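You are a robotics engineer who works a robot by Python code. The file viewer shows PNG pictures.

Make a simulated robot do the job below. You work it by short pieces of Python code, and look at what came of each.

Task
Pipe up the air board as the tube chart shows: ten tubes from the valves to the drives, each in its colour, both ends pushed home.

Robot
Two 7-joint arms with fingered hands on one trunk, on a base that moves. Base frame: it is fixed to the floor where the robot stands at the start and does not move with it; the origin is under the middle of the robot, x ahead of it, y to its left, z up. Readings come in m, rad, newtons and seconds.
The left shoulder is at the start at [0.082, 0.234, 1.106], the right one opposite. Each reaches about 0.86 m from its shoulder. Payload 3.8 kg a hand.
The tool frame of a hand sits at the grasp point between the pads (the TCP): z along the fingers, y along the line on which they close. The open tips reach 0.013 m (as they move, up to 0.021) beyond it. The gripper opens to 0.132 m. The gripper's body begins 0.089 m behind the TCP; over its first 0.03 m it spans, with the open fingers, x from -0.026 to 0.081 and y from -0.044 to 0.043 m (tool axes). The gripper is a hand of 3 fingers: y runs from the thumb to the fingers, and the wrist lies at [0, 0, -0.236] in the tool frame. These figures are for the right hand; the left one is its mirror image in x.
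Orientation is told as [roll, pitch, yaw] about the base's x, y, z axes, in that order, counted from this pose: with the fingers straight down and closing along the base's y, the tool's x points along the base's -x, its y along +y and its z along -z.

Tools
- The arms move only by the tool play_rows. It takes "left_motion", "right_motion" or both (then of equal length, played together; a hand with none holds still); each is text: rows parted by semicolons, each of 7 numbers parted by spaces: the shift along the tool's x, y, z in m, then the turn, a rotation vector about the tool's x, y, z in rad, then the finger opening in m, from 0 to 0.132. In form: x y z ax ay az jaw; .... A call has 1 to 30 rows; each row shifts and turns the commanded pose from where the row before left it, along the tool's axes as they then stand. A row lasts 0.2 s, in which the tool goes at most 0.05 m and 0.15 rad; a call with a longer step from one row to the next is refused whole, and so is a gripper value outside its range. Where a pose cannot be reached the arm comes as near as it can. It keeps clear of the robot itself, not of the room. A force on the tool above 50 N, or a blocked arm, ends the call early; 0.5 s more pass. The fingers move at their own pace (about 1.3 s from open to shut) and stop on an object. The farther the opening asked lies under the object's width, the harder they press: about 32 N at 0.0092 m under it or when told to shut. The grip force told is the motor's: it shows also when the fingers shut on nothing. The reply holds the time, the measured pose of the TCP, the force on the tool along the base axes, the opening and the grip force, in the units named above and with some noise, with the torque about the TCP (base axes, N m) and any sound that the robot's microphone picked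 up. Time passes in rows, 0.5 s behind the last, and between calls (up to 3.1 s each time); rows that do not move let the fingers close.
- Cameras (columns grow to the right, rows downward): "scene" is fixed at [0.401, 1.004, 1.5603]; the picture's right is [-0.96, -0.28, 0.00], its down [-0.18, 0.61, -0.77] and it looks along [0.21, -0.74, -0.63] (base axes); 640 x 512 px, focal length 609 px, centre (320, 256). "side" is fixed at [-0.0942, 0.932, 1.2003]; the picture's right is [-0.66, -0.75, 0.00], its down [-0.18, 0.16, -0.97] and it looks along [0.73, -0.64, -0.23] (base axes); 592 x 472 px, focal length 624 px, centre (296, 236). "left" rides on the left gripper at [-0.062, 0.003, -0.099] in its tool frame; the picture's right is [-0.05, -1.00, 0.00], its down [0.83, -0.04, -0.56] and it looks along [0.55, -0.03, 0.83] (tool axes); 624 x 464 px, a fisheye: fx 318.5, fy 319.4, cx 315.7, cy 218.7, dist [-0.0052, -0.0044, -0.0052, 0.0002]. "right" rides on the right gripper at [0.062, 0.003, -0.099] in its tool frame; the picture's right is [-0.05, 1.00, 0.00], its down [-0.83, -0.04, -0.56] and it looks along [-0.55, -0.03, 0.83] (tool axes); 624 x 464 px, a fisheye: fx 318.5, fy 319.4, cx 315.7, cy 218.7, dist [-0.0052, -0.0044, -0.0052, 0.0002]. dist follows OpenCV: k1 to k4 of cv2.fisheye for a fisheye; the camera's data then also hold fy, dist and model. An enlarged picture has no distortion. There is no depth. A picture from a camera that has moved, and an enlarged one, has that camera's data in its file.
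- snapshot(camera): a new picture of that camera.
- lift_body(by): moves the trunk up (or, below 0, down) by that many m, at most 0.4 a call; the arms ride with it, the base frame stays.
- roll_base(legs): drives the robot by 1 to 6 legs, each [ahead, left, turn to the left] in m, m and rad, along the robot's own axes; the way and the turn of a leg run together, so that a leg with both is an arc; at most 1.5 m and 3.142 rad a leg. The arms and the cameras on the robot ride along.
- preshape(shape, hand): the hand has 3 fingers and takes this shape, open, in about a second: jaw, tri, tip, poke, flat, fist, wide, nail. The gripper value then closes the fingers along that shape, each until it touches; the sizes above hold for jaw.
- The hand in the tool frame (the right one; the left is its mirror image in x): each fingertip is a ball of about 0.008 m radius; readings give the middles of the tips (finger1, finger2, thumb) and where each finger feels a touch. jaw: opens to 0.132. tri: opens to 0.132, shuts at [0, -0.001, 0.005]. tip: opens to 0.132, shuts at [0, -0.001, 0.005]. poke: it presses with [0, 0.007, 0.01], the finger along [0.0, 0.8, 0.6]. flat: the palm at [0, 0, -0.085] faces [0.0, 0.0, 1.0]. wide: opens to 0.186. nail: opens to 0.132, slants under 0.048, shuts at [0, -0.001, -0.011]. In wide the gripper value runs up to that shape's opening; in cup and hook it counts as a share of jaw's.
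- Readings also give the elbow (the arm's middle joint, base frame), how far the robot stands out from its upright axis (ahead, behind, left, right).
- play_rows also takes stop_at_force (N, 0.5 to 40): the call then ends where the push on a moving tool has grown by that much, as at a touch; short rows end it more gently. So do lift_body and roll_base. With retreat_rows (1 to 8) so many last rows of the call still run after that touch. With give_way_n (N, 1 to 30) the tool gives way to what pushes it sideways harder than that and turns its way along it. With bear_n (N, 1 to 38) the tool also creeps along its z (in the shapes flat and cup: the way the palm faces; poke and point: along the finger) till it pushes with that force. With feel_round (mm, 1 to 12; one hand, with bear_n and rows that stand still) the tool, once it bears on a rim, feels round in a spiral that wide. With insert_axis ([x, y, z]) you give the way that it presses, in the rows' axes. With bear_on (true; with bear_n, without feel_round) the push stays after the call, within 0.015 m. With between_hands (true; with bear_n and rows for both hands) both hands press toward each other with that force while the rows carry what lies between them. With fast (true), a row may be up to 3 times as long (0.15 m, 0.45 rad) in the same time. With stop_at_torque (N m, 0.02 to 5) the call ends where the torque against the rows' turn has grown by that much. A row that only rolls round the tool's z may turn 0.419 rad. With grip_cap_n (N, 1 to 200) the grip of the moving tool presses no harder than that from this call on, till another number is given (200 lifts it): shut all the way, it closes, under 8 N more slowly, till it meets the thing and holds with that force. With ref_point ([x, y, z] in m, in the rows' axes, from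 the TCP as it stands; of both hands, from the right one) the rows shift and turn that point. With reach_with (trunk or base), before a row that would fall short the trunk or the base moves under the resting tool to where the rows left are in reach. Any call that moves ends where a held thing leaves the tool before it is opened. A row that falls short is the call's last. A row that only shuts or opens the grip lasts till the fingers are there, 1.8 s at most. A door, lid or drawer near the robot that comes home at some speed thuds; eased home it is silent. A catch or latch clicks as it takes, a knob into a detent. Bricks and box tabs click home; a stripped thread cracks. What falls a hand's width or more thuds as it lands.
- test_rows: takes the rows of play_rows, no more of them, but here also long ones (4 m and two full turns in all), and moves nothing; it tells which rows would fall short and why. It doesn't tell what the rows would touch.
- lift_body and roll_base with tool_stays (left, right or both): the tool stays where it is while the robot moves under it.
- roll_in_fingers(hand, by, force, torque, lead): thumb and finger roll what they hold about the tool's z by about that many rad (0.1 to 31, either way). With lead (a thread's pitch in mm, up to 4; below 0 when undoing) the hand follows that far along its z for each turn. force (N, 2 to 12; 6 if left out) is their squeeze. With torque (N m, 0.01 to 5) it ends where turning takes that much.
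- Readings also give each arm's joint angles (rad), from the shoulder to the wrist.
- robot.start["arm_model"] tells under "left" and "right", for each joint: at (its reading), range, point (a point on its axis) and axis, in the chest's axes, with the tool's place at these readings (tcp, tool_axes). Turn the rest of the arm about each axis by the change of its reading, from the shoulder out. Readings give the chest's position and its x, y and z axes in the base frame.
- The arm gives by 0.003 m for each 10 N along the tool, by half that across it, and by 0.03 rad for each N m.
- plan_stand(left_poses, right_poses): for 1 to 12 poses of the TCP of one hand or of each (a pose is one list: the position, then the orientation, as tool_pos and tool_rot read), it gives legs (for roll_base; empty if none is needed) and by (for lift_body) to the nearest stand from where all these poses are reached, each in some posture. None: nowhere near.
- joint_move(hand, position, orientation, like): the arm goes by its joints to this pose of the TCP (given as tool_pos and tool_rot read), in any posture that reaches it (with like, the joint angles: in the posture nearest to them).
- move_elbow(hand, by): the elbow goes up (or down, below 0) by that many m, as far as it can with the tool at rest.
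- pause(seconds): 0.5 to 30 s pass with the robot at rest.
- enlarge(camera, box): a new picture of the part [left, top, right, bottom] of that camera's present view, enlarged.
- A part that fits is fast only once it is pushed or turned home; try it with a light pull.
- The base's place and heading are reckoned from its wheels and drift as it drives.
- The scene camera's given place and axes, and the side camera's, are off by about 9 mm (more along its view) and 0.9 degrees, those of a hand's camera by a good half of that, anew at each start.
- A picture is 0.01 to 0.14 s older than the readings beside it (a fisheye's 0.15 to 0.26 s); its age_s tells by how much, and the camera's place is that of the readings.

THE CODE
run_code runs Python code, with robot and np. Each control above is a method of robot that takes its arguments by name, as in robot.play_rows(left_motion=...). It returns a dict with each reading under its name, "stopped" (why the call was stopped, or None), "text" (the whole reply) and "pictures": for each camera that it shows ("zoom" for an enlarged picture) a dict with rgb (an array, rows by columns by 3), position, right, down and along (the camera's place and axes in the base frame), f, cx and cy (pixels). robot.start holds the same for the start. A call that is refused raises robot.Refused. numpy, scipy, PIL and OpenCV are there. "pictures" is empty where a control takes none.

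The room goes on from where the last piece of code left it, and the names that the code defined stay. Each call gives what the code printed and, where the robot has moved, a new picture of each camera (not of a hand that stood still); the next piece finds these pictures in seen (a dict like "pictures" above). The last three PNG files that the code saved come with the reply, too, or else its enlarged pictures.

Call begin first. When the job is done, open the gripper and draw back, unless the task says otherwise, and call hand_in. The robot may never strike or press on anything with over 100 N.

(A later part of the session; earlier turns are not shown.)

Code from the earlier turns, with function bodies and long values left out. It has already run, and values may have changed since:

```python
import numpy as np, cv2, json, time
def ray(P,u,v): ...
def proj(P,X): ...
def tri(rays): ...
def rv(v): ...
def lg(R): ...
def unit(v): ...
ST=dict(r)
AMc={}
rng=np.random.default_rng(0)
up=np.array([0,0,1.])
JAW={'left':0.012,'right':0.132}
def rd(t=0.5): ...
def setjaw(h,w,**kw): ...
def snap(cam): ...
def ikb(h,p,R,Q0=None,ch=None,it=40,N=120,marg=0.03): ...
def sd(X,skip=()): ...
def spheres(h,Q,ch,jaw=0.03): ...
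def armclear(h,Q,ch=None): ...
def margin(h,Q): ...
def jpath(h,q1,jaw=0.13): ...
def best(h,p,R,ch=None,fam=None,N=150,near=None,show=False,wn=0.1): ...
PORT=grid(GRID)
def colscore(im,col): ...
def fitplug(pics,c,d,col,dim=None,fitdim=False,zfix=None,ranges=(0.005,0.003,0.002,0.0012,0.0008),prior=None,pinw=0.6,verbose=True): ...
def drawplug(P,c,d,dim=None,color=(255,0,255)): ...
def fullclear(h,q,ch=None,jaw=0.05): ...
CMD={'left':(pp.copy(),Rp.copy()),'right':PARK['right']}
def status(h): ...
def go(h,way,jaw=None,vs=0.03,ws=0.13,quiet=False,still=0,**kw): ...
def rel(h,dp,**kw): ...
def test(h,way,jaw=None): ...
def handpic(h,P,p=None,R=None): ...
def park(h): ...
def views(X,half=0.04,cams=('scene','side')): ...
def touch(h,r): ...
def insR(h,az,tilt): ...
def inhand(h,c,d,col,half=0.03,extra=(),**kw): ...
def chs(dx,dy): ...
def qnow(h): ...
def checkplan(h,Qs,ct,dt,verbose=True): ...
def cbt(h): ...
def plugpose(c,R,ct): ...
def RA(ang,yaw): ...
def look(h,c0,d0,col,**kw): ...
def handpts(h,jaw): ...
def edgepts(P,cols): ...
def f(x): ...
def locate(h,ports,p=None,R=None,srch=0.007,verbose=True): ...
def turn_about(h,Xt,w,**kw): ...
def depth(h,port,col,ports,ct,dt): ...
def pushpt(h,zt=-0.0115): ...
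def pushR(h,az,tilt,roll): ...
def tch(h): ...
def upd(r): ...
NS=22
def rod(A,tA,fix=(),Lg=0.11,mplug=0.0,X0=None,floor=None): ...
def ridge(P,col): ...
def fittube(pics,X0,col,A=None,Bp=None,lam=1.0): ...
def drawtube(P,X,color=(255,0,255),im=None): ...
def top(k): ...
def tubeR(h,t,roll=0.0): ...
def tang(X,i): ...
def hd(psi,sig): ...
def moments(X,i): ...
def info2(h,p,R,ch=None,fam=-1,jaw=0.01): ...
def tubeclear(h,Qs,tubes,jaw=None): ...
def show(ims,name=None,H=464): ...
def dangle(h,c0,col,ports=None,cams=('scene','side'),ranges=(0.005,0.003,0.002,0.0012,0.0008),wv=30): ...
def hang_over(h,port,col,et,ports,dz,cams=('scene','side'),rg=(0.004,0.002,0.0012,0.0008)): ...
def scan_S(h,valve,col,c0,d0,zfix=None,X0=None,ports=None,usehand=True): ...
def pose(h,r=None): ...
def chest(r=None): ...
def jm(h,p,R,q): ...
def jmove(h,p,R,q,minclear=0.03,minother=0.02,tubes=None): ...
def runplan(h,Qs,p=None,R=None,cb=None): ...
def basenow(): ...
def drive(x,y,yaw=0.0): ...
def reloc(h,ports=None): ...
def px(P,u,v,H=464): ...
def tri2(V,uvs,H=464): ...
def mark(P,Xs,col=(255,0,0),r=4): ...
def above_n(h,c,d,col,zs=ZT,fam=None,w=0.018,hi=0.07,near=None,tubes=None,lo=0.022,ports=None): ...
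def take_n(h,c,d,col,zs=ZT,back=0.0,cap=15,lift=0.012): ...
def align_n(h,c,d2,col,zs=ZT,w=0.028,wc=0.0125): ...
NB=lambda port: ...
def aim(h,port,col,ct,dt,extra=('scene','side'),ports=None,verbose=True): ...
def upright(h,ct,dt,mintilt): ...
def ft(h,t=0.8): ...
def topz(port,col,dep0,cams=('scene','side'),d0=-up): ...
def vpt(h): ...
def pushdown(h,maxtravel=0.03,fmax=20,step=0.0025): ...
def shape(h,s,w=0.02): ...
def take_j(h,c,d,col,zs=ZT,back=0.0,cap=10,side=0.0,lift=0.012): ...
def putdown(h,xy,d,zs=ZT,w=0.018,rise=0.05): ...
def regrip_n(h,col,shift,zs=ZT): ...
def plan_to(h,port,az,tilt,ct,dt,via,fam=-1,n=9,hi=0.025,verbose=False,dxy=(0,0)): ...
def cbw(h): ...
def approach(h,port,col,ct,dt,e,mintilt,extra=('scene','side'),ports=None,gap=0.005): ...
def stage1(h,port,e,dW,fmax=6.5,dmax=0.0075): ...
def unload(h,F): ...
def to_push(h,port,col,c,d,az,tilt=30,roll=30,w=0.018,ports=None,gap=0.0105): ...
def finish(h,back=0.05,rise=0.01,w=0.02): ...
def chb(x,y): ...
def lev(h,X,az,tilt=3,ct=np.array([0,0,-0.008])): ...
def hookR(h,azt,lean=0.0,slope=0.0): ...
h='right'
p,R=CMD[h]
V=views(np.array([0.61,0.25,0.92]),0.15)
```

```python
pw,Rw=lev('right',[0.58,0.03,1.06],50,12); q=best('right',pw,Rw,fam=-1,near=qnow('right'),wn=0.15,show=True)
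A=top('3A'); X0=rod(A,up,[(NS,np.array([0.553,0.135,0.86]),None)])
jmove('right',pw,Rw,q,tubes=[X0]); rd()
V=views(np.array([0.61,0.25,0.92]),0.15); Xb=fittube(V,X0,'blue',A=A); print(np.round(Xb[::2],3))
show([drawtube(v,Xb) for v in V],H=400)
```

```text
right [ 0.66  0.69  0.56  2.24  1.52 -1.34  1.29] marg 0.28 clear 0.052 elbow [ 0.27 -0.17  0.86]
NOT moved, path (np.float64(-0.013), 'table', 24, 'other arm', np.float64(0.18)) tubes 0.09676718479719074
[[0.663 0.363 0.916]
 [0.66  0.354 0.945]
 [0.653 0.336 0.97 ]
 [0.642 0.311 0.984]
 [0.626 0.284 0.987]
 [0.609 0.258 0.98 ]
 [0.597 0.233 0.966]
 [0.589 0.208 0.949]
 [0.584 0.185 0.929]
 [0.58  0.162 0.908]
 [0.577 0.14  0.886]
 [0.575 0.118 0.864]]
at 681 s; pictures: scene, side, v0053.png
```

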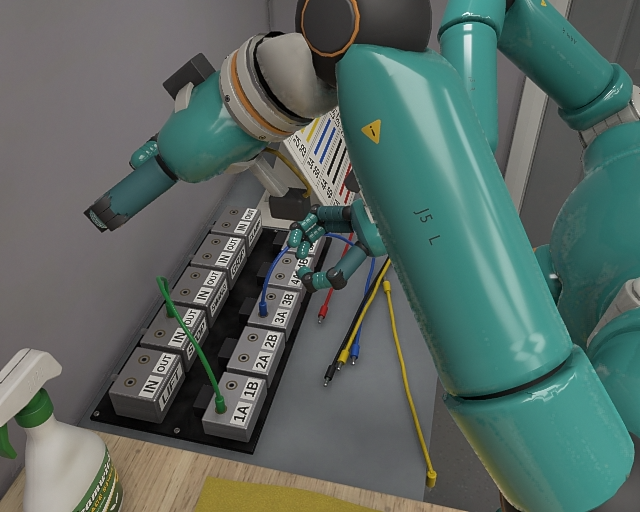

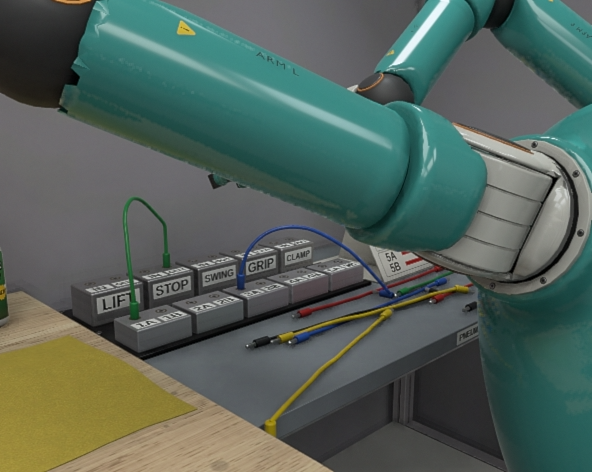

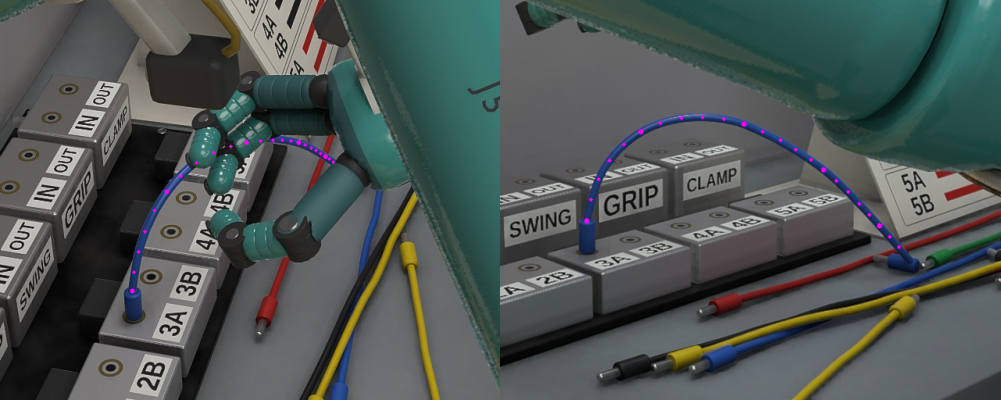

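```python
def bestn(h,p,R,q0,ch=None,N=40,sp=0.35,wn=0.1,show=False,maxd=1.6):
    m=AMc[h]; Q,ok=ikb(h,np.array(p,float),R,Q0=np.clip(q0+rng.normal(0,sp,(N,7)),m['lo'],m['hi']),ch=ch); Q=Q[ok]
    Q=Q[np.abs(Q-q0).max(1)<maxd] if len(Q) else Q
    if not len(Q):
        if show: print('none')
        return None
    sc_=np.minimum(margin(h,Q),0.5)+6*np.minimum(armclear(h,Q,ch),0.05)-wn*np.abs(Q-q0).sum(1); q=Q[np.argmax(sc_)]
    if show: print(np.round(q,2),'marg %.2f arm %.3f all %.3f'%(margin(h,q),armclear(h,q,ch)[0],fullclear(h,q,ch,0.018)[0]))
    return q
QL=np.array([2.3,0.5,-2.1,2.0,0.0,-1.2,-2.3])
for X,az in (([0.66,0.17,0.97],45),([0.66,0.17,0.97],60),([0.68,0.17,0.97],35),([0.62,0.19,0.97],45),([0.62,0.19,0.97],70),([0.60,0.11,0.99],45),([0.63,0.14,0.98],45),([0.58,0.17,0.97],80),([0.56,0.07,0.99],80),([0.60,0.36,1.03],45),([0.62,0.28,1.03],45),([0.66,0.46,0.98],32)):
    print(X,az,end=' '); bestn('right',*lev('right',X,az,5),QL,wn=0.02,show=True)
```

```text
[0.66, 0.17, 0.97] 45 [ 2.14  1.32 -2.21  2.15 -1.01 -0.74 -2.06] marg 0.36 arm 0.096 all -0.005
[0.66, 0.17, 0.97] 60 [ 2.27  1.25 -2.41  1.95 -1.6  -0.77 -1.46] marg 0.15 arm 0.080 all -0.009
[0.68, 0.17, 0.97] 35 [ 2.17  1.23 -2.22  2.18 -0.71 -0.92 -2.24] marg 0.34 arm 0.096 all -0.006
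[0.62, 0.19, 0.97] 45 [ 2.23  1.26 -2.34  2.29 -0.91 -0.9  -2.16] marg 0.22 arm 0.096 all 0.029
[0.62, 0.19, 0.97] 70 none
[0.6, 0.11, 0.99] 45 [ 2.2   1.64 -2.3   2.34 -1.22 -0.63 -2.01] marg 0.17 arm 0.076 all 0.036
[0.63, 0.14, 0.98] 45 [ 2.17  1.47 -2.25  2.26 -1.1  -0.7  -2.05] marg 0.26 arm 0.102 all 0.006
[0.58, 0.17, 0.97] 80 none
[0.56, 0.07, 0.99] 80 none
[0.6, 0.36, 1.03] 45 [ 2.46  0.76 -2.15  2.26 -0.28 -1.13 -2.28] marg 0.25 arm 0.154 all 0.115
[0.62, 0.28, 1.03] 45 [ 2.39  1.05 -2.2   2.31 -0.5  -0.95 -2.3 ] marg 0.20 arm 0.156 all 0.115
[0.66, 0.46, 0.98] 32 [ 2.36  0.32 -2.05  1.78  0.05 -1.23 -2.34] marg 0.52 arm 0.103 all 0.065
at 681 s; pictures: none, as the robot has not moved
```

```python
pw,Rw=lev('right',[0.60,0.03,1.07],38,15); q=bestn('right',pw,Rw,QL,wn=0.03,show=True)
jmove('right',pw,Rw,q,tubes=[Xb])
for k,Hk in ((15,[0.635,0.255,1.03]),(14,[0.635,0.265,1.04]),(16,[0.63,0.24,1.03])):
    X=rod(A,up,[(k,np.array(Hk),None)],mplug=0.03,X0=Xb); print(k,np.round(X[-1],3),'tang at hook',np.round(tang(X,k),2),'end',np.round(tang(X,NS),2),'top',X[:,2].max().round(3))
hl='left'; k=14; t=tang(Xb,k); azt=np.degrees(np.arctan2(t[1],t[0])); print(azt)
Rh=hookR(hl,-112,0,12); ph=Xb[k]+Rh[:,2]*0.035
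for fam in (1,-1): qd=best(hl,ph,Rh,fam=fam,show=True)
q=best(hl,ph+[0,0,0.11],Rh,fam=-1,near=qd,wn=0.2,show=True)
setjaw(hl,0.04); jmove(hl,ph+[0,0,0.11],Rh,q,tubes=[Xb]); rd()
P=handpic(hl,snap(hl),*pose(hl)); show([drawtube(P,Xb)])
```

```text
[ 1.61  2.04 -1.29  2.37 -0.12 -0.05 -2.8 ] marg 0.14 arm 0.055 all 0.055
jmove right 0.037 chart 0.195 stopped None [1.656, 2.046, -1.337, 2.374, -0.065, -0.054, -2.873] err [0.6 0.1 0.8]
15 [0.615 0.178 0.954] tang at hook [-0.21 -0.79 -0.58] end [-0.17 -0.65 -0.74] top 1.051
14 [0.608 0.171 0.961] tang at hook [-0.25 -0.86 -0.44] end [-0.2  -0.69 -0.7 ] top 1.051
16 [0.612 0.172 0.967] tang at hook [-0.21 -0.78 -0.59] end [-0.19 -0.69 -0.7 ] top 1.055
-105.12567035350811
left [ 2.38  0.4  -1.78  1.36 -1.19  1.41  0.95] marg 0.58 clear 0.110 elbow [0.47 0.44 1.23]
left [ 2.37  0.41 -1.76  1.36  1.93 -1.43 -2.19] marg 0.58 clear 0.113 elbow [0.47 0.44 1.22]
left [ 2.55  0.44 -1.74  1.25  2.09 -1.57 -2.31] marg 0.42 clear 0.098 elbow [0.45 0.44 1.28]
jmove left 0.099 chart 0.093 stopped None [2.484, 0.45, -1.627, 1.257, 1.997, -1.641, -2.269] err [ 0.7 -0.3  0.4]
at 689 s; pictures: scene, right, left, side, v0054.png
```

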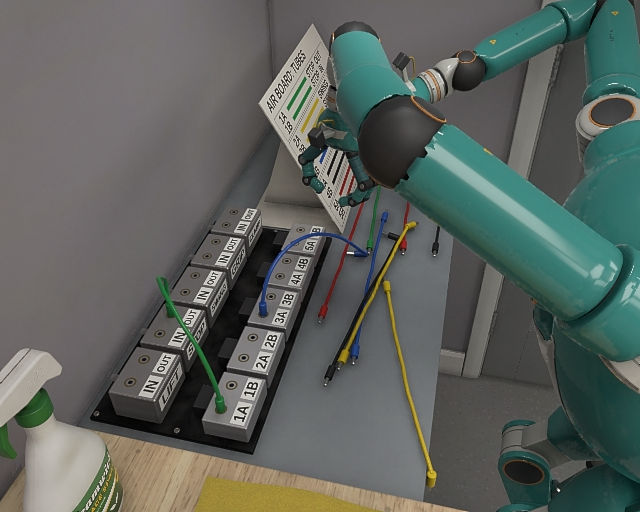

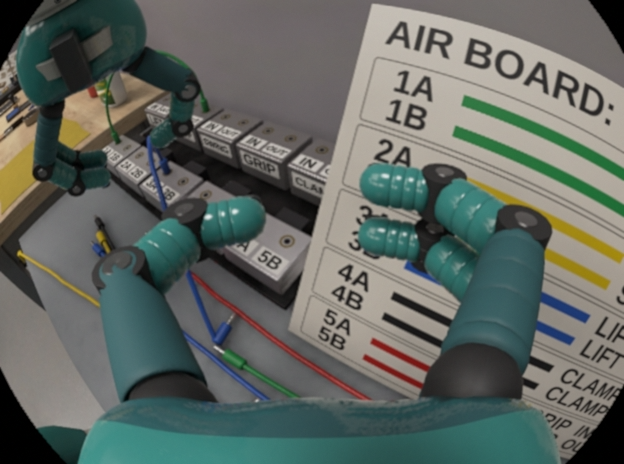

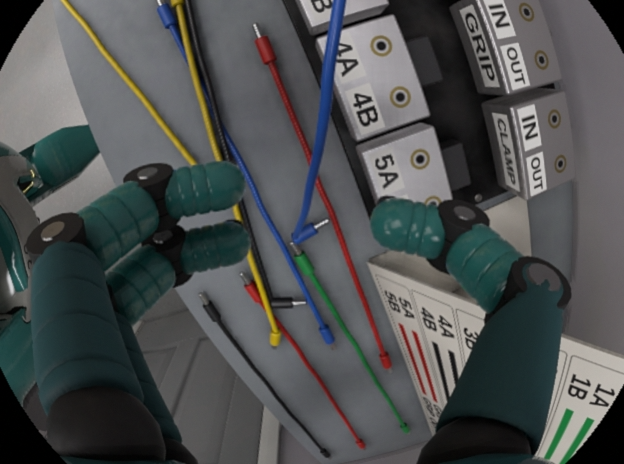

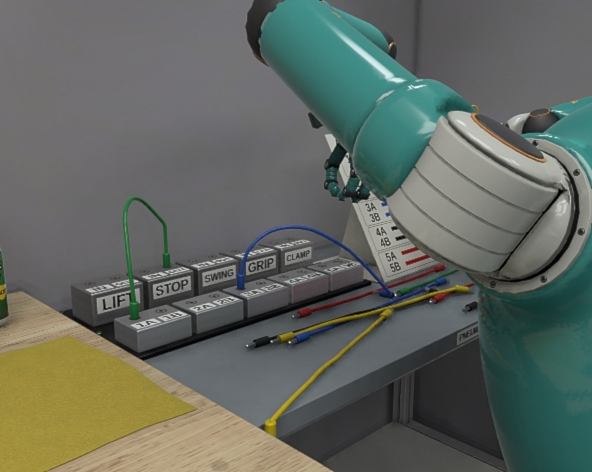

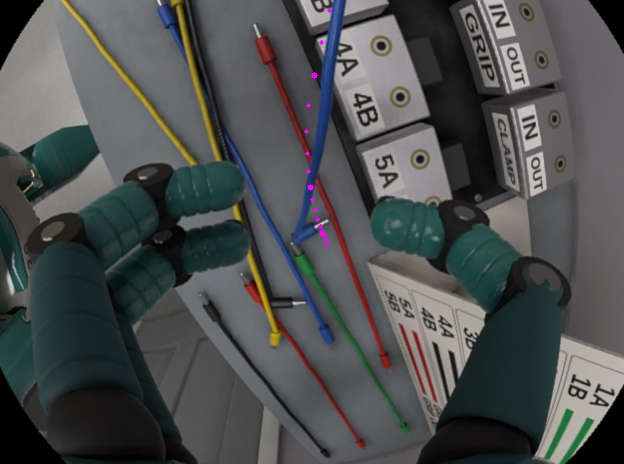

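```python
def seetube(col,A,X0,hands=(),cams=('scene','side'),half=0.16):
    ctr=(X0.min(0)+X0.max(0))/2; pics=views(ctr,half,cams)+[handpic(hh,snap(hh),*pose(hh)) for hh in hands]
    X=fittube(pics,X0,col,A=A); return X,[drawtube(P,X) for P in pics]
Xb,ims=seetube('blue',A,X0,(hl,)); print(np.round(Xb[[10,12,14,16,22]],3))
k=14; ph=Xb[k]+Rh[:,2]*0.035
if np.linalg.norm(ph-(CMD[hl][0]-[0,0,0.11]))<0.025:
    go(hl,[(ph+[0,0,0.08],Rh),(ph,Rh)],vs=0.015,quiet=True); setjaw(hl,0.002,grip_cap_n=3); rd()
    ims=[snap(hl)['rgb']]
    Hk=np.array([0.632,0.262,1.04]); R1=hookR(hl,-106,0,10)
    p1=Hk+R1[:,2]*0.024
    go(hl,[(CMD[hl][0]+[0.005,0.01,0.04],Rh),(p1,R1)],vs=0.01); rd(1.5)
    ims+=[v['rgb'] for v in views(np.array([0.62,0.2,0.98]),0.12)]
show(ims,H=400)
```

```text
[[0.616 0.256 0.979]
 [0.604 0.23  0.966]
 [0.592 0.207 0.949]
 [0.58  0.186 0.929]
 [0.55  0.131 0.859]]
left at [0.633  0.2658 1.0166] cmd-meas [ 0.1  0.2 -0.2] 0.3deg F [-1.3, -0.3, -0.4] w 0.0001 g 2.8 q [ 2.43  0.56 -1.64  1.23  1.97 -1.64 -2.3 ]
at 698 s; pictures: scene, left, side, v0055.png
```

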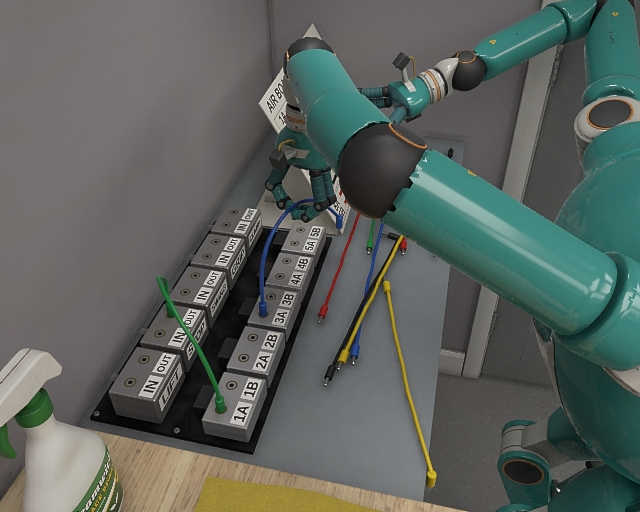

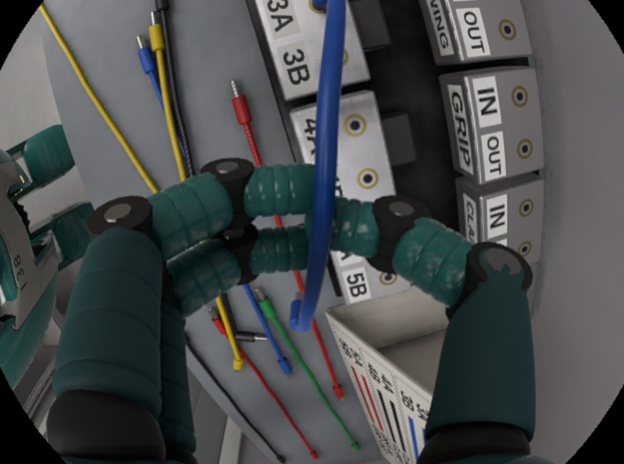

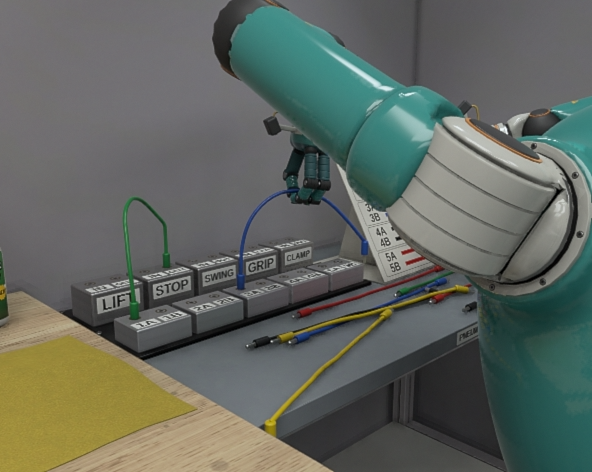

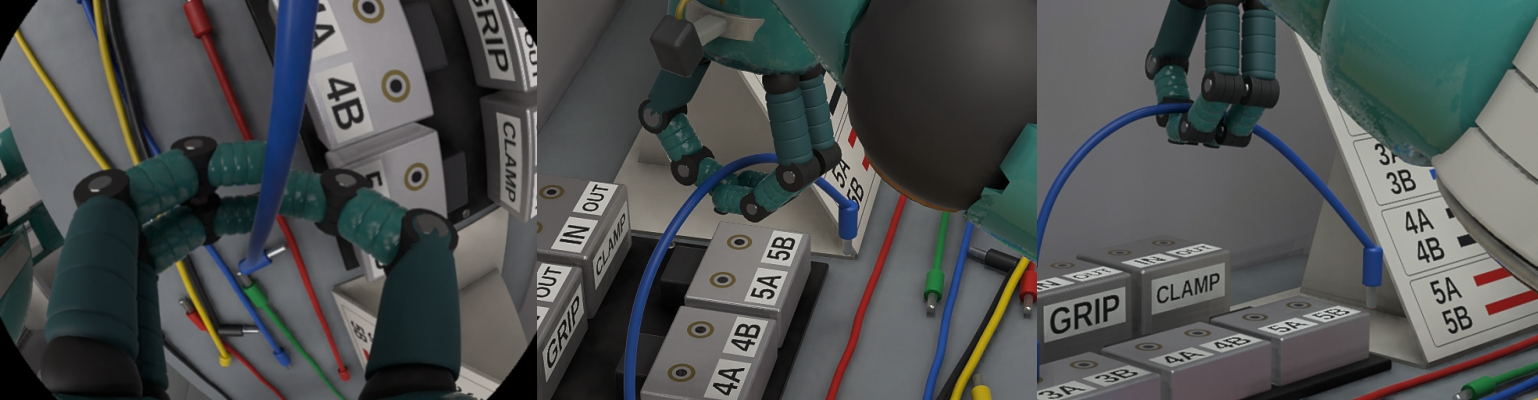

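```python
def findhang(col,A,Hk,X0=None,k=13,hands=(),cams=('scene','side')):
    X0=rod(A,up,[(k,np.array(Hk),None)],mplug=0.03,X0=X0)
    c0=X0[-1]-[0,0,0.009]; pics=views(c0,0.07,cams); rs=[]
    for P in pics:   # thickest blob of the colour
        m=(colscore(P['rgb'],col)>0.5).astype(np.uint8); D=cv2.distanceTransform(m,cv2.DIST_L2,5); ppm=P['f']/np.linalg.norm(c0-P['position'])
        D=cv2.blur(D,(3,int(0.012*ppm)|1)); u0,v0=proj(P,c0); vv,uu=np.mgrid[:D.shape[0],:D.shape[1]]
        v,u=np.unravel_index((D/ppm-0.02*np.hypot(uu-u0,vv-v0)/ppm).argmax(),D.shape); rs.append(ray(P,u,v))
    c,e=tri(rs); print('blob',c,np.round(e,4),'model',c0)
    pics=views(c,0.035,cams); c,d,_,inl=fitplug(pics,c,-up,col,ranges=(0.006,0.004,0.002,0.001),prior=lambda c,d:d[:2]*30)
    return c,[drawplug(P,c,d) for P in pics]
Hk=Hk+[0.012,0.012,0.028]; rel(hl,[0.012,0.012,0.028],vs=0.008,quiet=True); rd(1.5)
c,ims=findhang('blue',A,Hk,Xb); show(ims,H=300)
h='right'; pt_,Rt_=lev(h,c,45,2); qt=bestn(h,pt_,Rt_,QL,wn=0.02,show=True)
pa=pt_-0.035*Rt_[:,2]; qa=bestn(h,pa,Rt_,qt,wn=0.05,show=True)
def otherclear(h,q,jaw=0.03):
    o='right' if h=='left' else 'left'; X,r,_=spheres(h,np.array(q)[None],chest(),jaw); Xo,ro,_=spheres(o,qnow(o)[None],chest(),JAW[o])
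    return float((np.linalg.norm(X[0][:,None]-Xo[0][None],axis=-1)-r[:,None]-ro).min())
print(otherclear(h,qt),jpath(h,qa,0.03))
```

```text
blob [0.6128 0.1422 1.0006] [0.0004 0.0004] model [0.6162 0.1459 1.0103]
plug blue [0.6129 0.1425 0.9989] [ 0.0006  0.007  -1.    ] inl 89 / 98 
[ 2.29  1.49 -2.38  2.34 -1.1  -0.79 -2.06] marg 0.18 arm 0.101 all 0.029
[ 2.28  1.63 -2.4   2.4  -1.21 -0.72 -2.04] marg 0.12 arm 0.078 all 0.051
0.10469030490220416 (np.float64(0.031), 'chart', 19, 'other arm', np.float64(0.133))
at 701 s; pictures: scene, left, side, v0056.png
```

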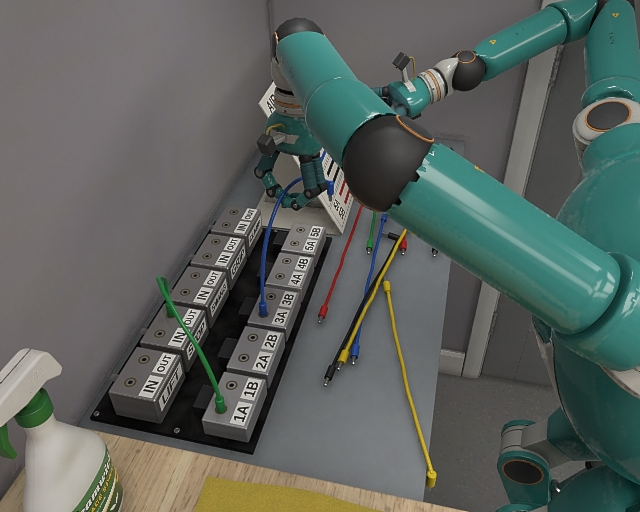

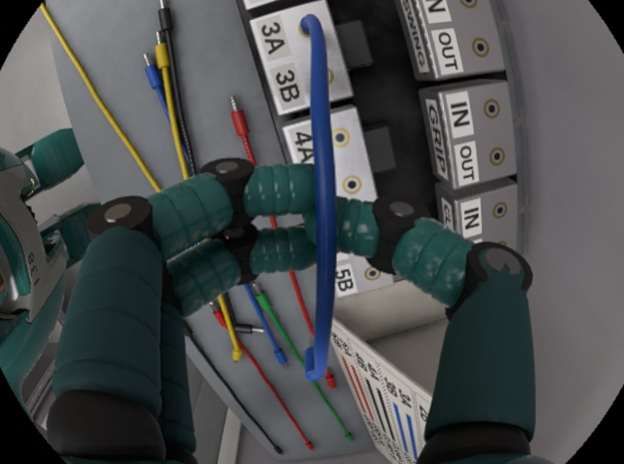

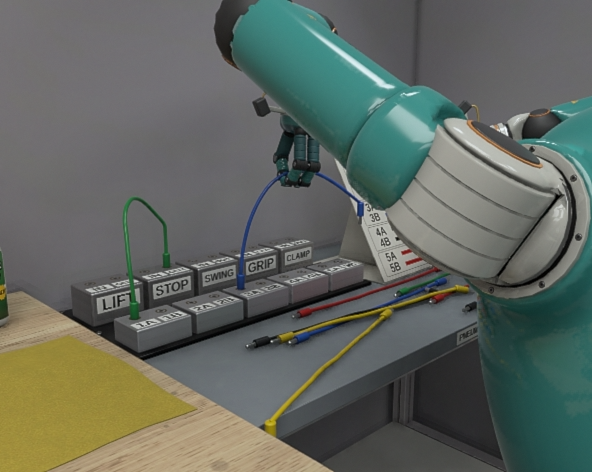

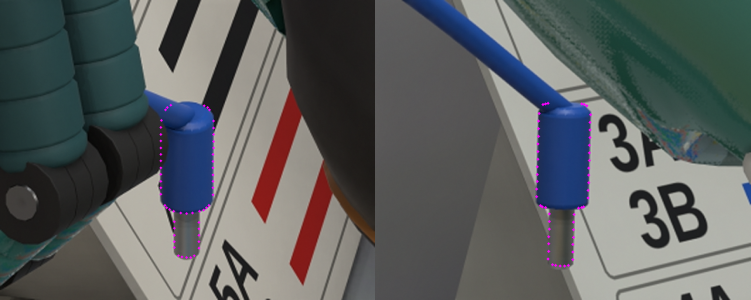

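```python
print(fullclear(h,qnow(h),jaw=0.13)); shape(h,'jaw',0.03)
def grab_pre(h,c,az,q0,zt,tilt=2,back=0.035,xo=-0.002,tubes=None):
    sx=1 if h=='right' else -1; ct=np.array([sx*xo,-0.0005,zt]); p,R=lev(h,c,az,tilt,ct)
    qt=bestn(h,p,R,q0,wn=0.02,show=True); pa=p-back*R[:,2]; qa=bestn(h,pa,R,qt,wn=0.1)
    pl=np.array([c+[0,0,z] for z in (-0.026,-0.013,0,0.012)])
    return ct,jmove(h,pa,R,qa,tubes=[pl]+(tubes or []),minclear=0.02)
def grab_look(h,c,col):
    p,R=pose(h); c0=R.T@(c-p)
    c1,d1,ims=inhand(h,c0,R.T@-up,col,extra=('side',),ranges=(0.006,0.004,0.002,0.001),prior=lambda c,d:(R@d)[:2]*40)
    return c1,ims
ct,r=grab_pre(h,c,45,QL,0.005); 
if r:
    rd(); c1,ims=grab_look(h,c,'blue'); print('rel',(c1-ct)*1e3); show(ims,H=350)
```

```text
[0.0515]
[ 2.3   1.54 -2.39  2.36 -1.14 -0.76 -2.05] marg 0.15 arm 0.092 all 0.040
jmove right 0.033 chart 0.136 stopped None [2.18, 1.717, -2.285, 2.421, -1.248, -0.653, -2.037] err [ 0.3 -0.9  0.6]
plug blue [-0.0024  0.0026  0.0401] [-0.9991 -0.0029  0.0413] inl 92 / 103 
rel [-0.4171  3.0818 35.1025]
at 707 s; pictures: scene, right, side, v0057.png
```

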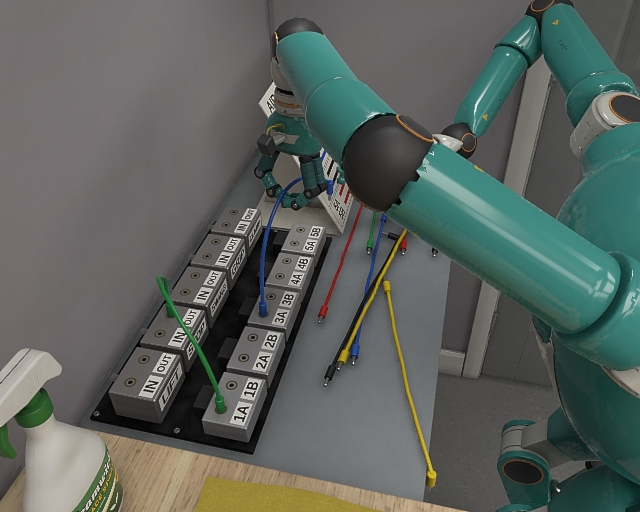

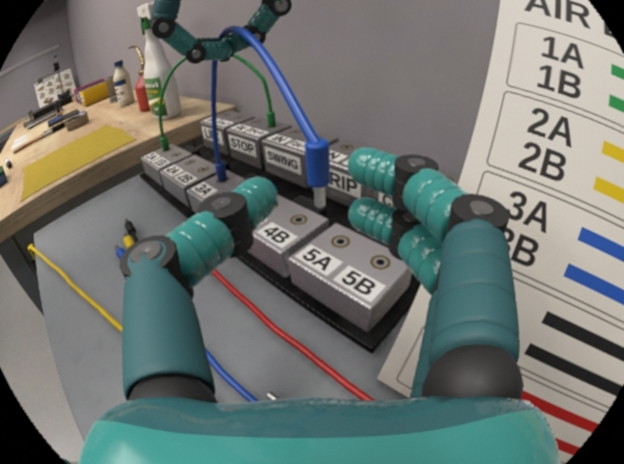

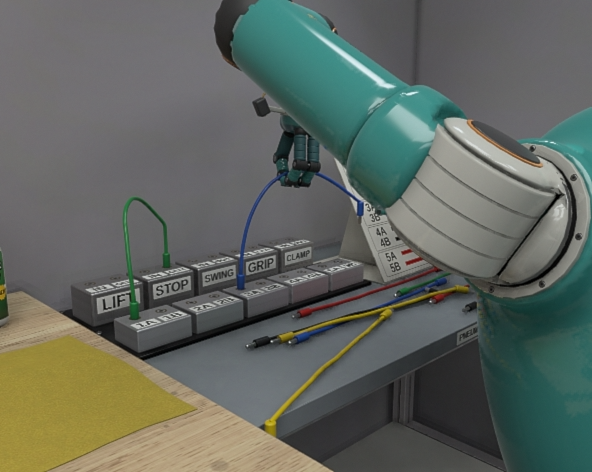

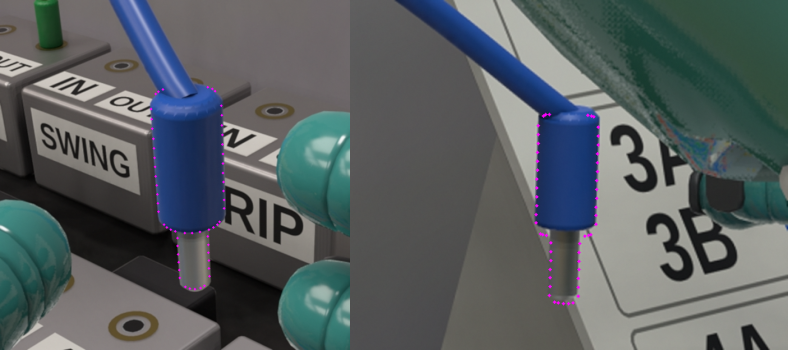

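```python
def grab_close(h,c1,ct,col,cap=12):
    R=CMD[h][1]; rel(h,R@(c1-ct),vs=0.008,quiet=True); setjaw(h,0.02); rd()
    for it in range(2):
        c2,d2,ims=inhand(h,ct,R.T@-up,col,ranges=(0.003,0.002,0.001,0.0008),prior=lambda c,d:(R@d)[:2]*60,verbose=False); print('rel',np.round((c2-ct)*1e3,1))
        if np.linalg.norm(c2-ct)<0.0007: break
        if np.linalg.norm(c2-ct)>0.005: return None,None,ims
        rel(h,R@(c2-ct),vs=0.004,quiet=True); rd()
    setjaw(h,0.0,grip_cap_n=5); setjaw(h,0.0,grip_cap_n=cap); r=rd(1.0); print('w',ST[h+'_grip_width'],ST[h+'_grasp_force'],touch(h,r))
    c3,d3,ims2=inhand(h,ct,R.T@-up,col,ranges=(0.002,0.001,0.0008),prior=lambda c,d:[(c[2]-ct[2])*300,(d[2]-(R.T@-up)[2])*20])
    return c3,d3,ims+ims2
ct,dt,ims=grab_close(h,c1,ct,'blue'); show(ims+[views(c,0.04,('side',))[0]['rgb']],H=350)
```

```text
rel [-2.2 -1.4  1.2]
rel [ 0.6 -0.4 -0.5]
w 0.0099 11.9 [[0.0104, 0.0073, 0.0036], [-0.0115, 0.0062, 0.0043], [0.0004, -0.0058, 0.0044]]
plug blue [-0.0013  0.0008  0.0051] [-0.9996 -0.0181 -0.0196] inl 44 / 48
at 715 s; pictures: scene, right, side, v0058.png
```

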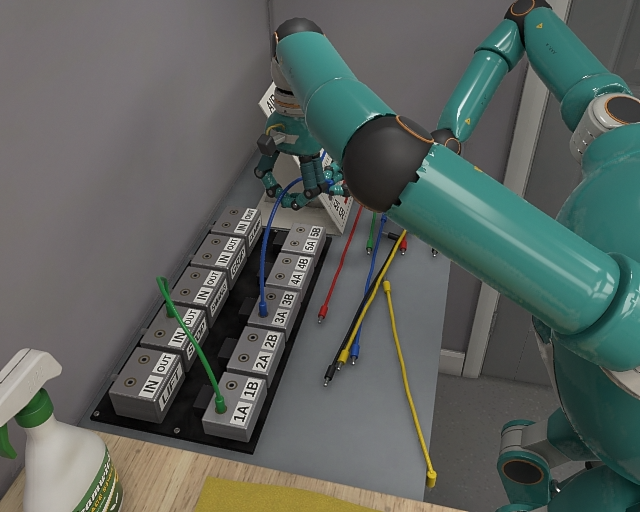

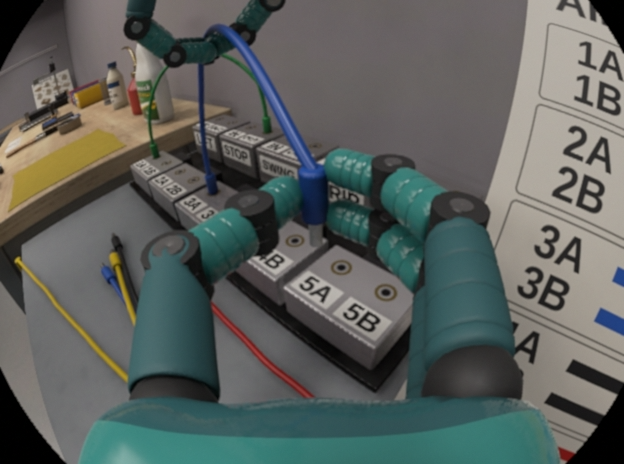

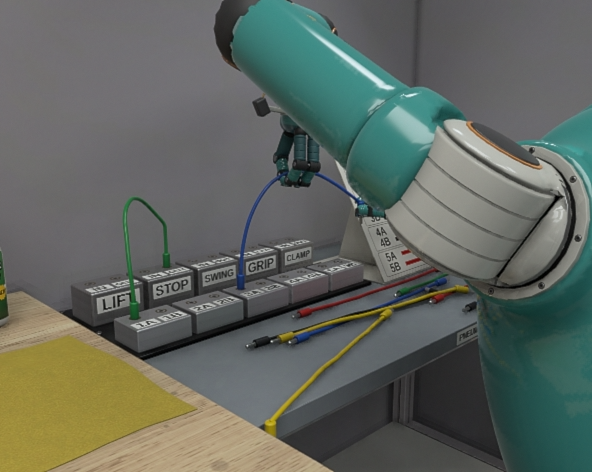

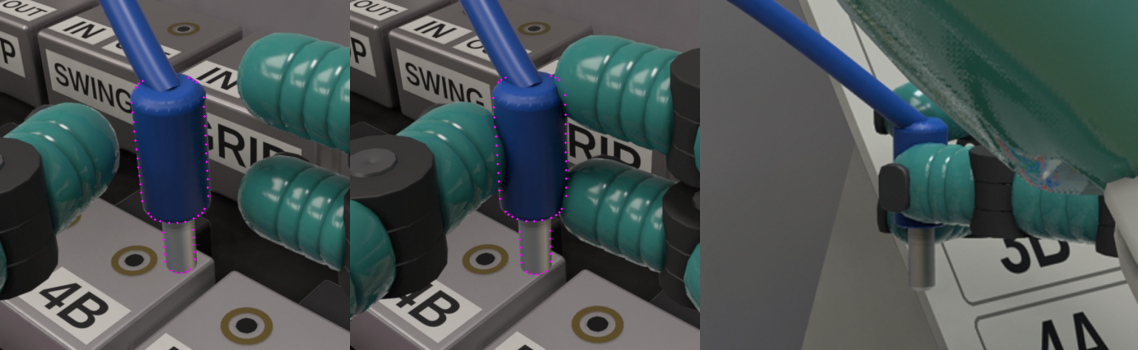

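```python
setjaw(hl,0.05,grip_cap_n=200); rel(hl,[0,0.01,0.10],vs=0.02,quiet=True); park(hl); rd()
TUB={}
Xg0=rod(top('1A'),up,[(NS,top('STOP_OUT'),None)])
TUB['g_a'],ims=seetube('green',top('1A'),Xg0,(h,),half=0.13); print(np.round(TUB['g_a'][::2],3)); show(ims,H=350)
def levway(h,pts,ct): return [lev(h,X,az,tl,ct) for X,az,tl in pts]
def wayclear(h,way,tubes,jaw=0.012):
    H=handpts(h,jaw); out=[]; P0=CMD[h]
    for P1 in way:
        wv=lg(P1[1]@P0[1].T); m=9; mt=[9]*len(tubes)
        for f in np.linspace(0,1,6):
            X=P0[0]*(1-f)+P1[0]*f+H[:,:3]@(rv(wv*f)@P0[1]).T; m=min(m,(sd(X)[0]-H[:,3]).min())
            for j,T in enumerate(tubes):
                T2=np.vstack([T,(T[1:]+T[:-1])/2]); mt[j]=min(mt[j],(np.linalg.norm(X[:,None]-T2[None],axis=-1)-H[:,3:4]-0.003).min())
        print('room %.3f tubes'%m,np.round(mt,3)); P0=P1
riser=lambda k,L=0.07:np.array([PORT[k]+[0,0,z] for z in np.arange(0,L,0.01)])
L=PORT['LIFT_IN']; u=hd(35,0)
pts=[([0.60,0.26,1.04],45,8),([0.585,0.37,1.04],42,8),([0.62,0.44,1.02],38,6),(L-0.14*u+[0,0,0.06],35,5),(L-0.06*u+[0,0,0.04],35,4),(L+[0,0,0.04],35,4),(L+[0,0,0.02],35,4)]
way=levway(h,pts,ct); wayclear(h,way,[TUB['g_a'],riser('3A')]); print(test(h,way))
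```

```text
STOPPED left stopped in row 5 (right hand): the held thing left the tool; the commanded pose is now the measured one
jmove left 0.112 bottle 0.145 stopped None [2.279, 1.672, -0.869, 1.552, 1.587, -1.611, -1.203] err [-0.1 -1.1 -0.3]
[[0.656 0.551 0.916]
 [0.66  0.551 0.948]
 [0.669 0.549 0.978]
 [0.682 0.543 1.006]
 [0.702 0.532 1.028]
 [0.726 0.515 1.04 ]
 [0.747 0.492 1.04 ]
 [0.765 0.468 1.029]
 [0.779 0.446 1.011]
 [0.786 0.426 0.988]
 [0.79  0.42  0.958]
 [0.792 0.419 0.927]]
room 0.039 tubes [0.243 0.132]
room 0.128 tubes [0.186 0.087]
room 0.107 tubes [0.106 0.062]
room 0.059 tubes [0.05  0.034]
room 0.018 tubes [0.009 0.036]
room 0.018 tubes [0.009 0.043]
room -0.002 tubes [0.013 0.048]
every row is in reach
at 721 s; pictures: scene, right, left, side, v0059.png
```

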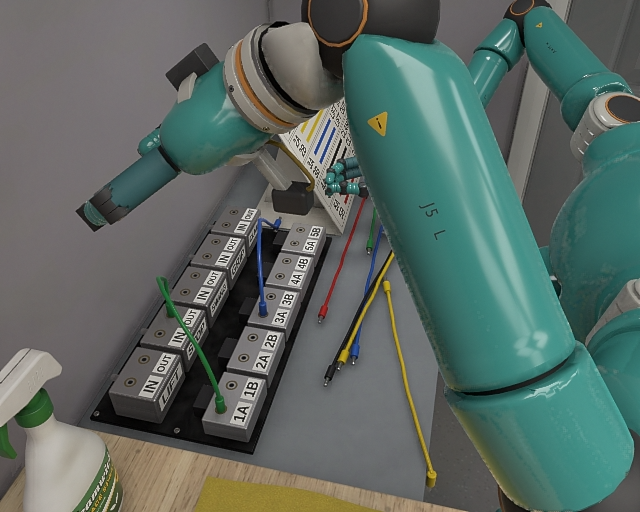

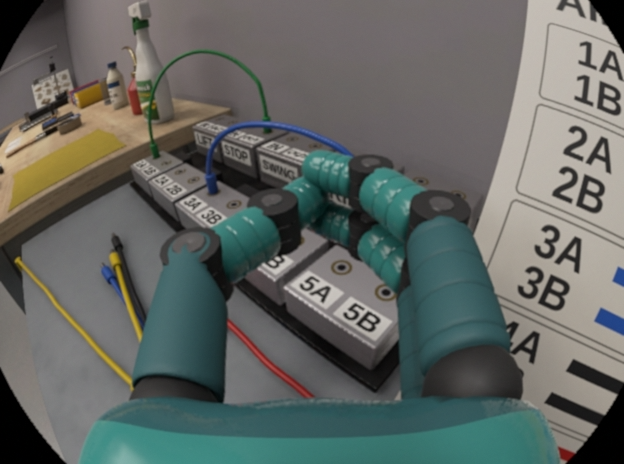

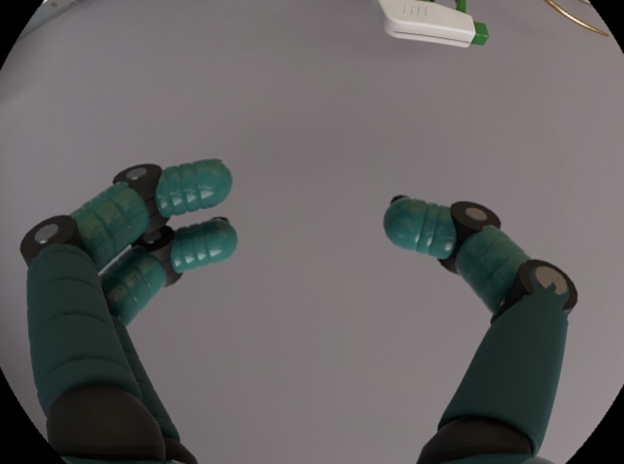

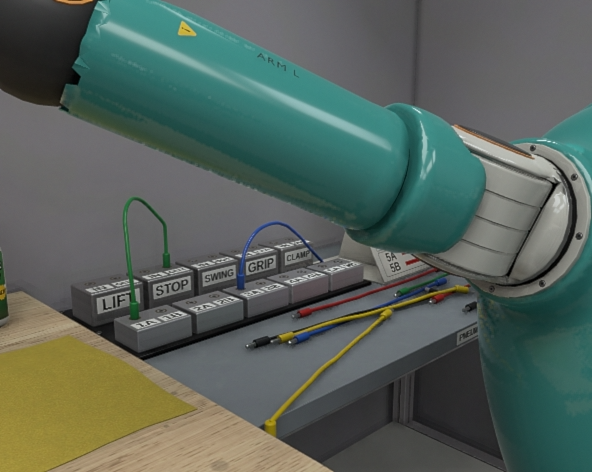

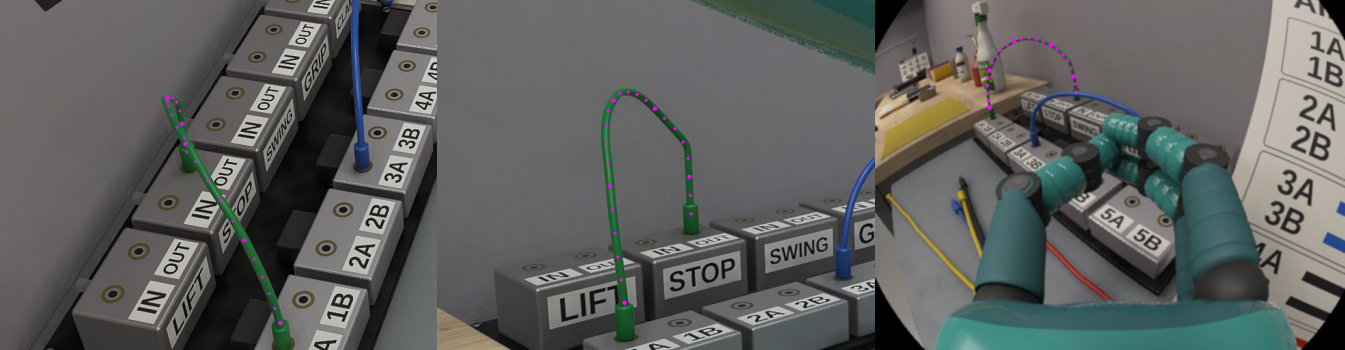

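```python
CMD['right']=pose('right'); setjaw(h,0.03,grip_cap_n=200); go(h,(CMD[h][0]-0.04*CMD[h][1][:,2],CMD[h][1]),quiet=True)
X0=rod(A,up,[(NS,np.array([0.71,0.13,0.875]),None)])
def hook_above(hl,X,k,fam=-1,slope=12,tubes=()):
    v=X[k+2]-X[k-4]; Rh=hookR(hl,np.degrees(np.arctan2(v[1],v[0])),0,slope); ph=X[k]+Rh[:,2]*0.035
    qd=best(hl,ph,Rh,fam=fam,near=qnow(hl),wn=0.03); q=best(hl,ph+[0,0,0.11],Rh,fam=fam,near=qd,wn=0.2,show=True)
    setjaw(hl,0.04,grip_cap_n=200); r=jmove(hl,ph+[0,0,0.11],Rh,q,tubes=[X]+list(tubes)); rd(); return r
if hook_above(hl,X0,13):
    Xb,ims=seetube('blue',A,X0,(hl,)); print(np.round(Xb[[10,12,13,14,16,22]],3)); show(ims,H=400)
```

```text
left none
Traceback (most recent call last):
  File "code140", line 7, in <module>
    if hook_above(hl,X0,13):
       ~~~~~~~~~~^^^^^^^^^^
  File "code140", line 6, in hook_above
    setjaw(hl,0.04,grip_cap_n=200); r=jmove(hl,ph+[0,0,0.11],Rh,q,tubes=[X]+list(tubes)); rd(); return r
                                      ~~~~~^^^^^^^^^^^^^^^^^^^^^^^^^^^^^^^^^^^^^^^^^^^^^
  File "code80", line 13, in jmove
    c=jpath(h,q,JAW[h]); tc=tubeclear(h,[q],tubes) if tubes else 9
  File "code12", line 76, in jpath
    q0=np.array(ST[h+'_joint angles']); Q=q0+np.linspace(0,1,30)[:,None]*(q1-q0)
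                                                                          ~~^~~
TypeError: unsupported operand type(s) for -: 'NoneType' and 'float'
at 724 s; pictures: scene, right, left, side
```

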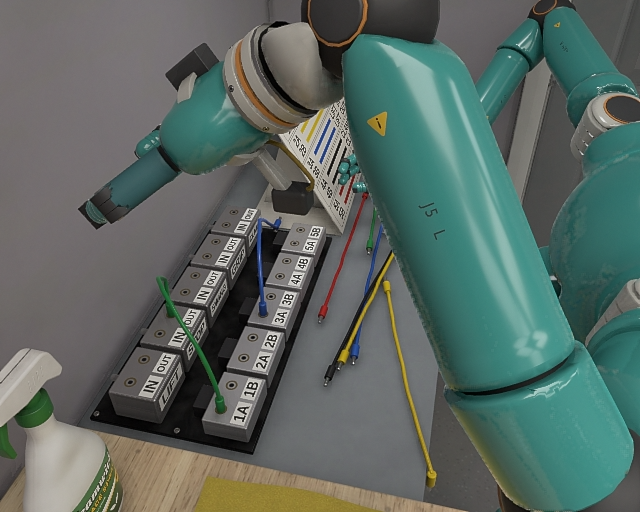

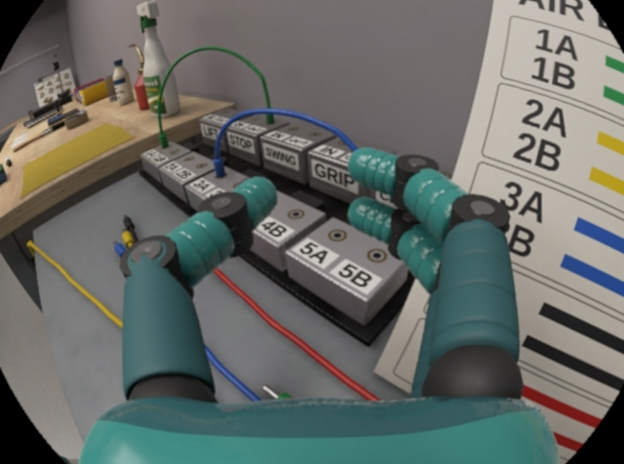

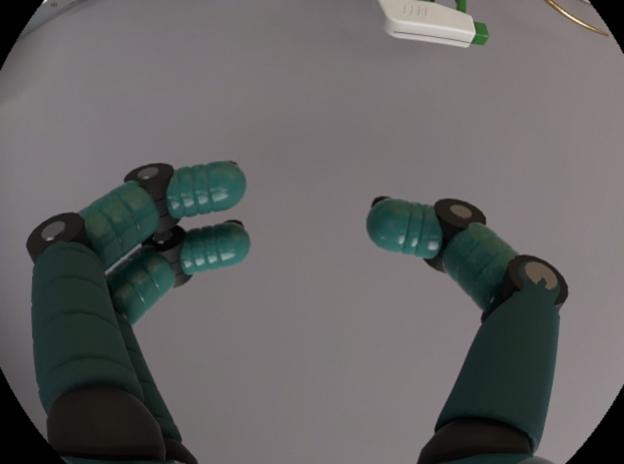

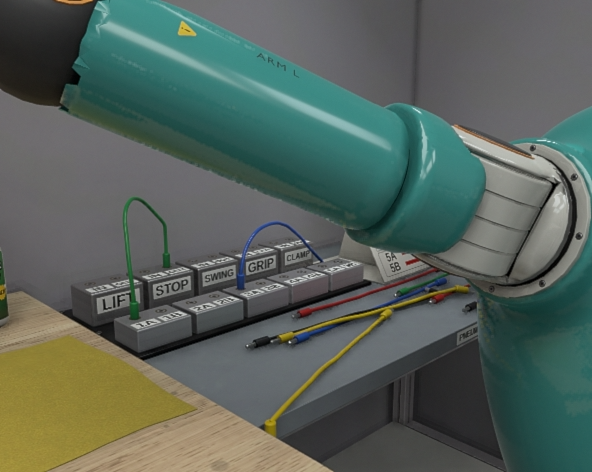

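```python
def hook_above(hl,X,k,fam=-1,slope=8,lean=0,tubes=(),hi=0.1):
    v=X[k+2]-X[k-4]; Rh=hookR(hl,np.degrees(np.arctan2(v[1],v[0])),lean,slope); ph=X[k]+Rh[:,2]*0.035
    qd=best(hl,ph,Rh,fam=fam,near=qnow(hl),wn=0.03); q=best(hl,ph-Rh[:,2]*hi,Rh,fam=fam,near=qd,wn=0.2,show=True)
    if q is None or qd is None: return None
    setjaw(hl,0.04,grip_cap_n=200); r=jmove(hl,ph-Rh[:,2]*hi,Rh,q,tubes=[X]+list(tubes)); rd(); return r
if hook_above(hl,X0,13,slope=5,lean=18,tubes=[TUB['g_a']]):
    Xb,ims=seetube('blue',A,X0,(hl,)); print(np.round(Xb[[10,12,13,14,16,22]],3)); show(ims,H=400)
```

```text
left [ 2.49  0.41 -1.65  1.07  1.83 -1.55 -1.82] marg 0.46 clear 0.098 elbow [0.46 0.43 1.26]
jmove left 0.099 chart 0.07 stopped None [2.461, 0.417, -1.562, 1.079, 1.751, -1.604, -1.806] err [ 0.  -0.7 -0.7]
[[0.707 0.247 0.975]
 [0.717 0.22  0.965]
 [0.721 0.208 0.957]
 [0.723 0.195 0.948]
 [0.726 0.172 0.928]
 [0.736 0.104 0.866]]
at 728 s; pictures: scene, left, side, v0060.png
```

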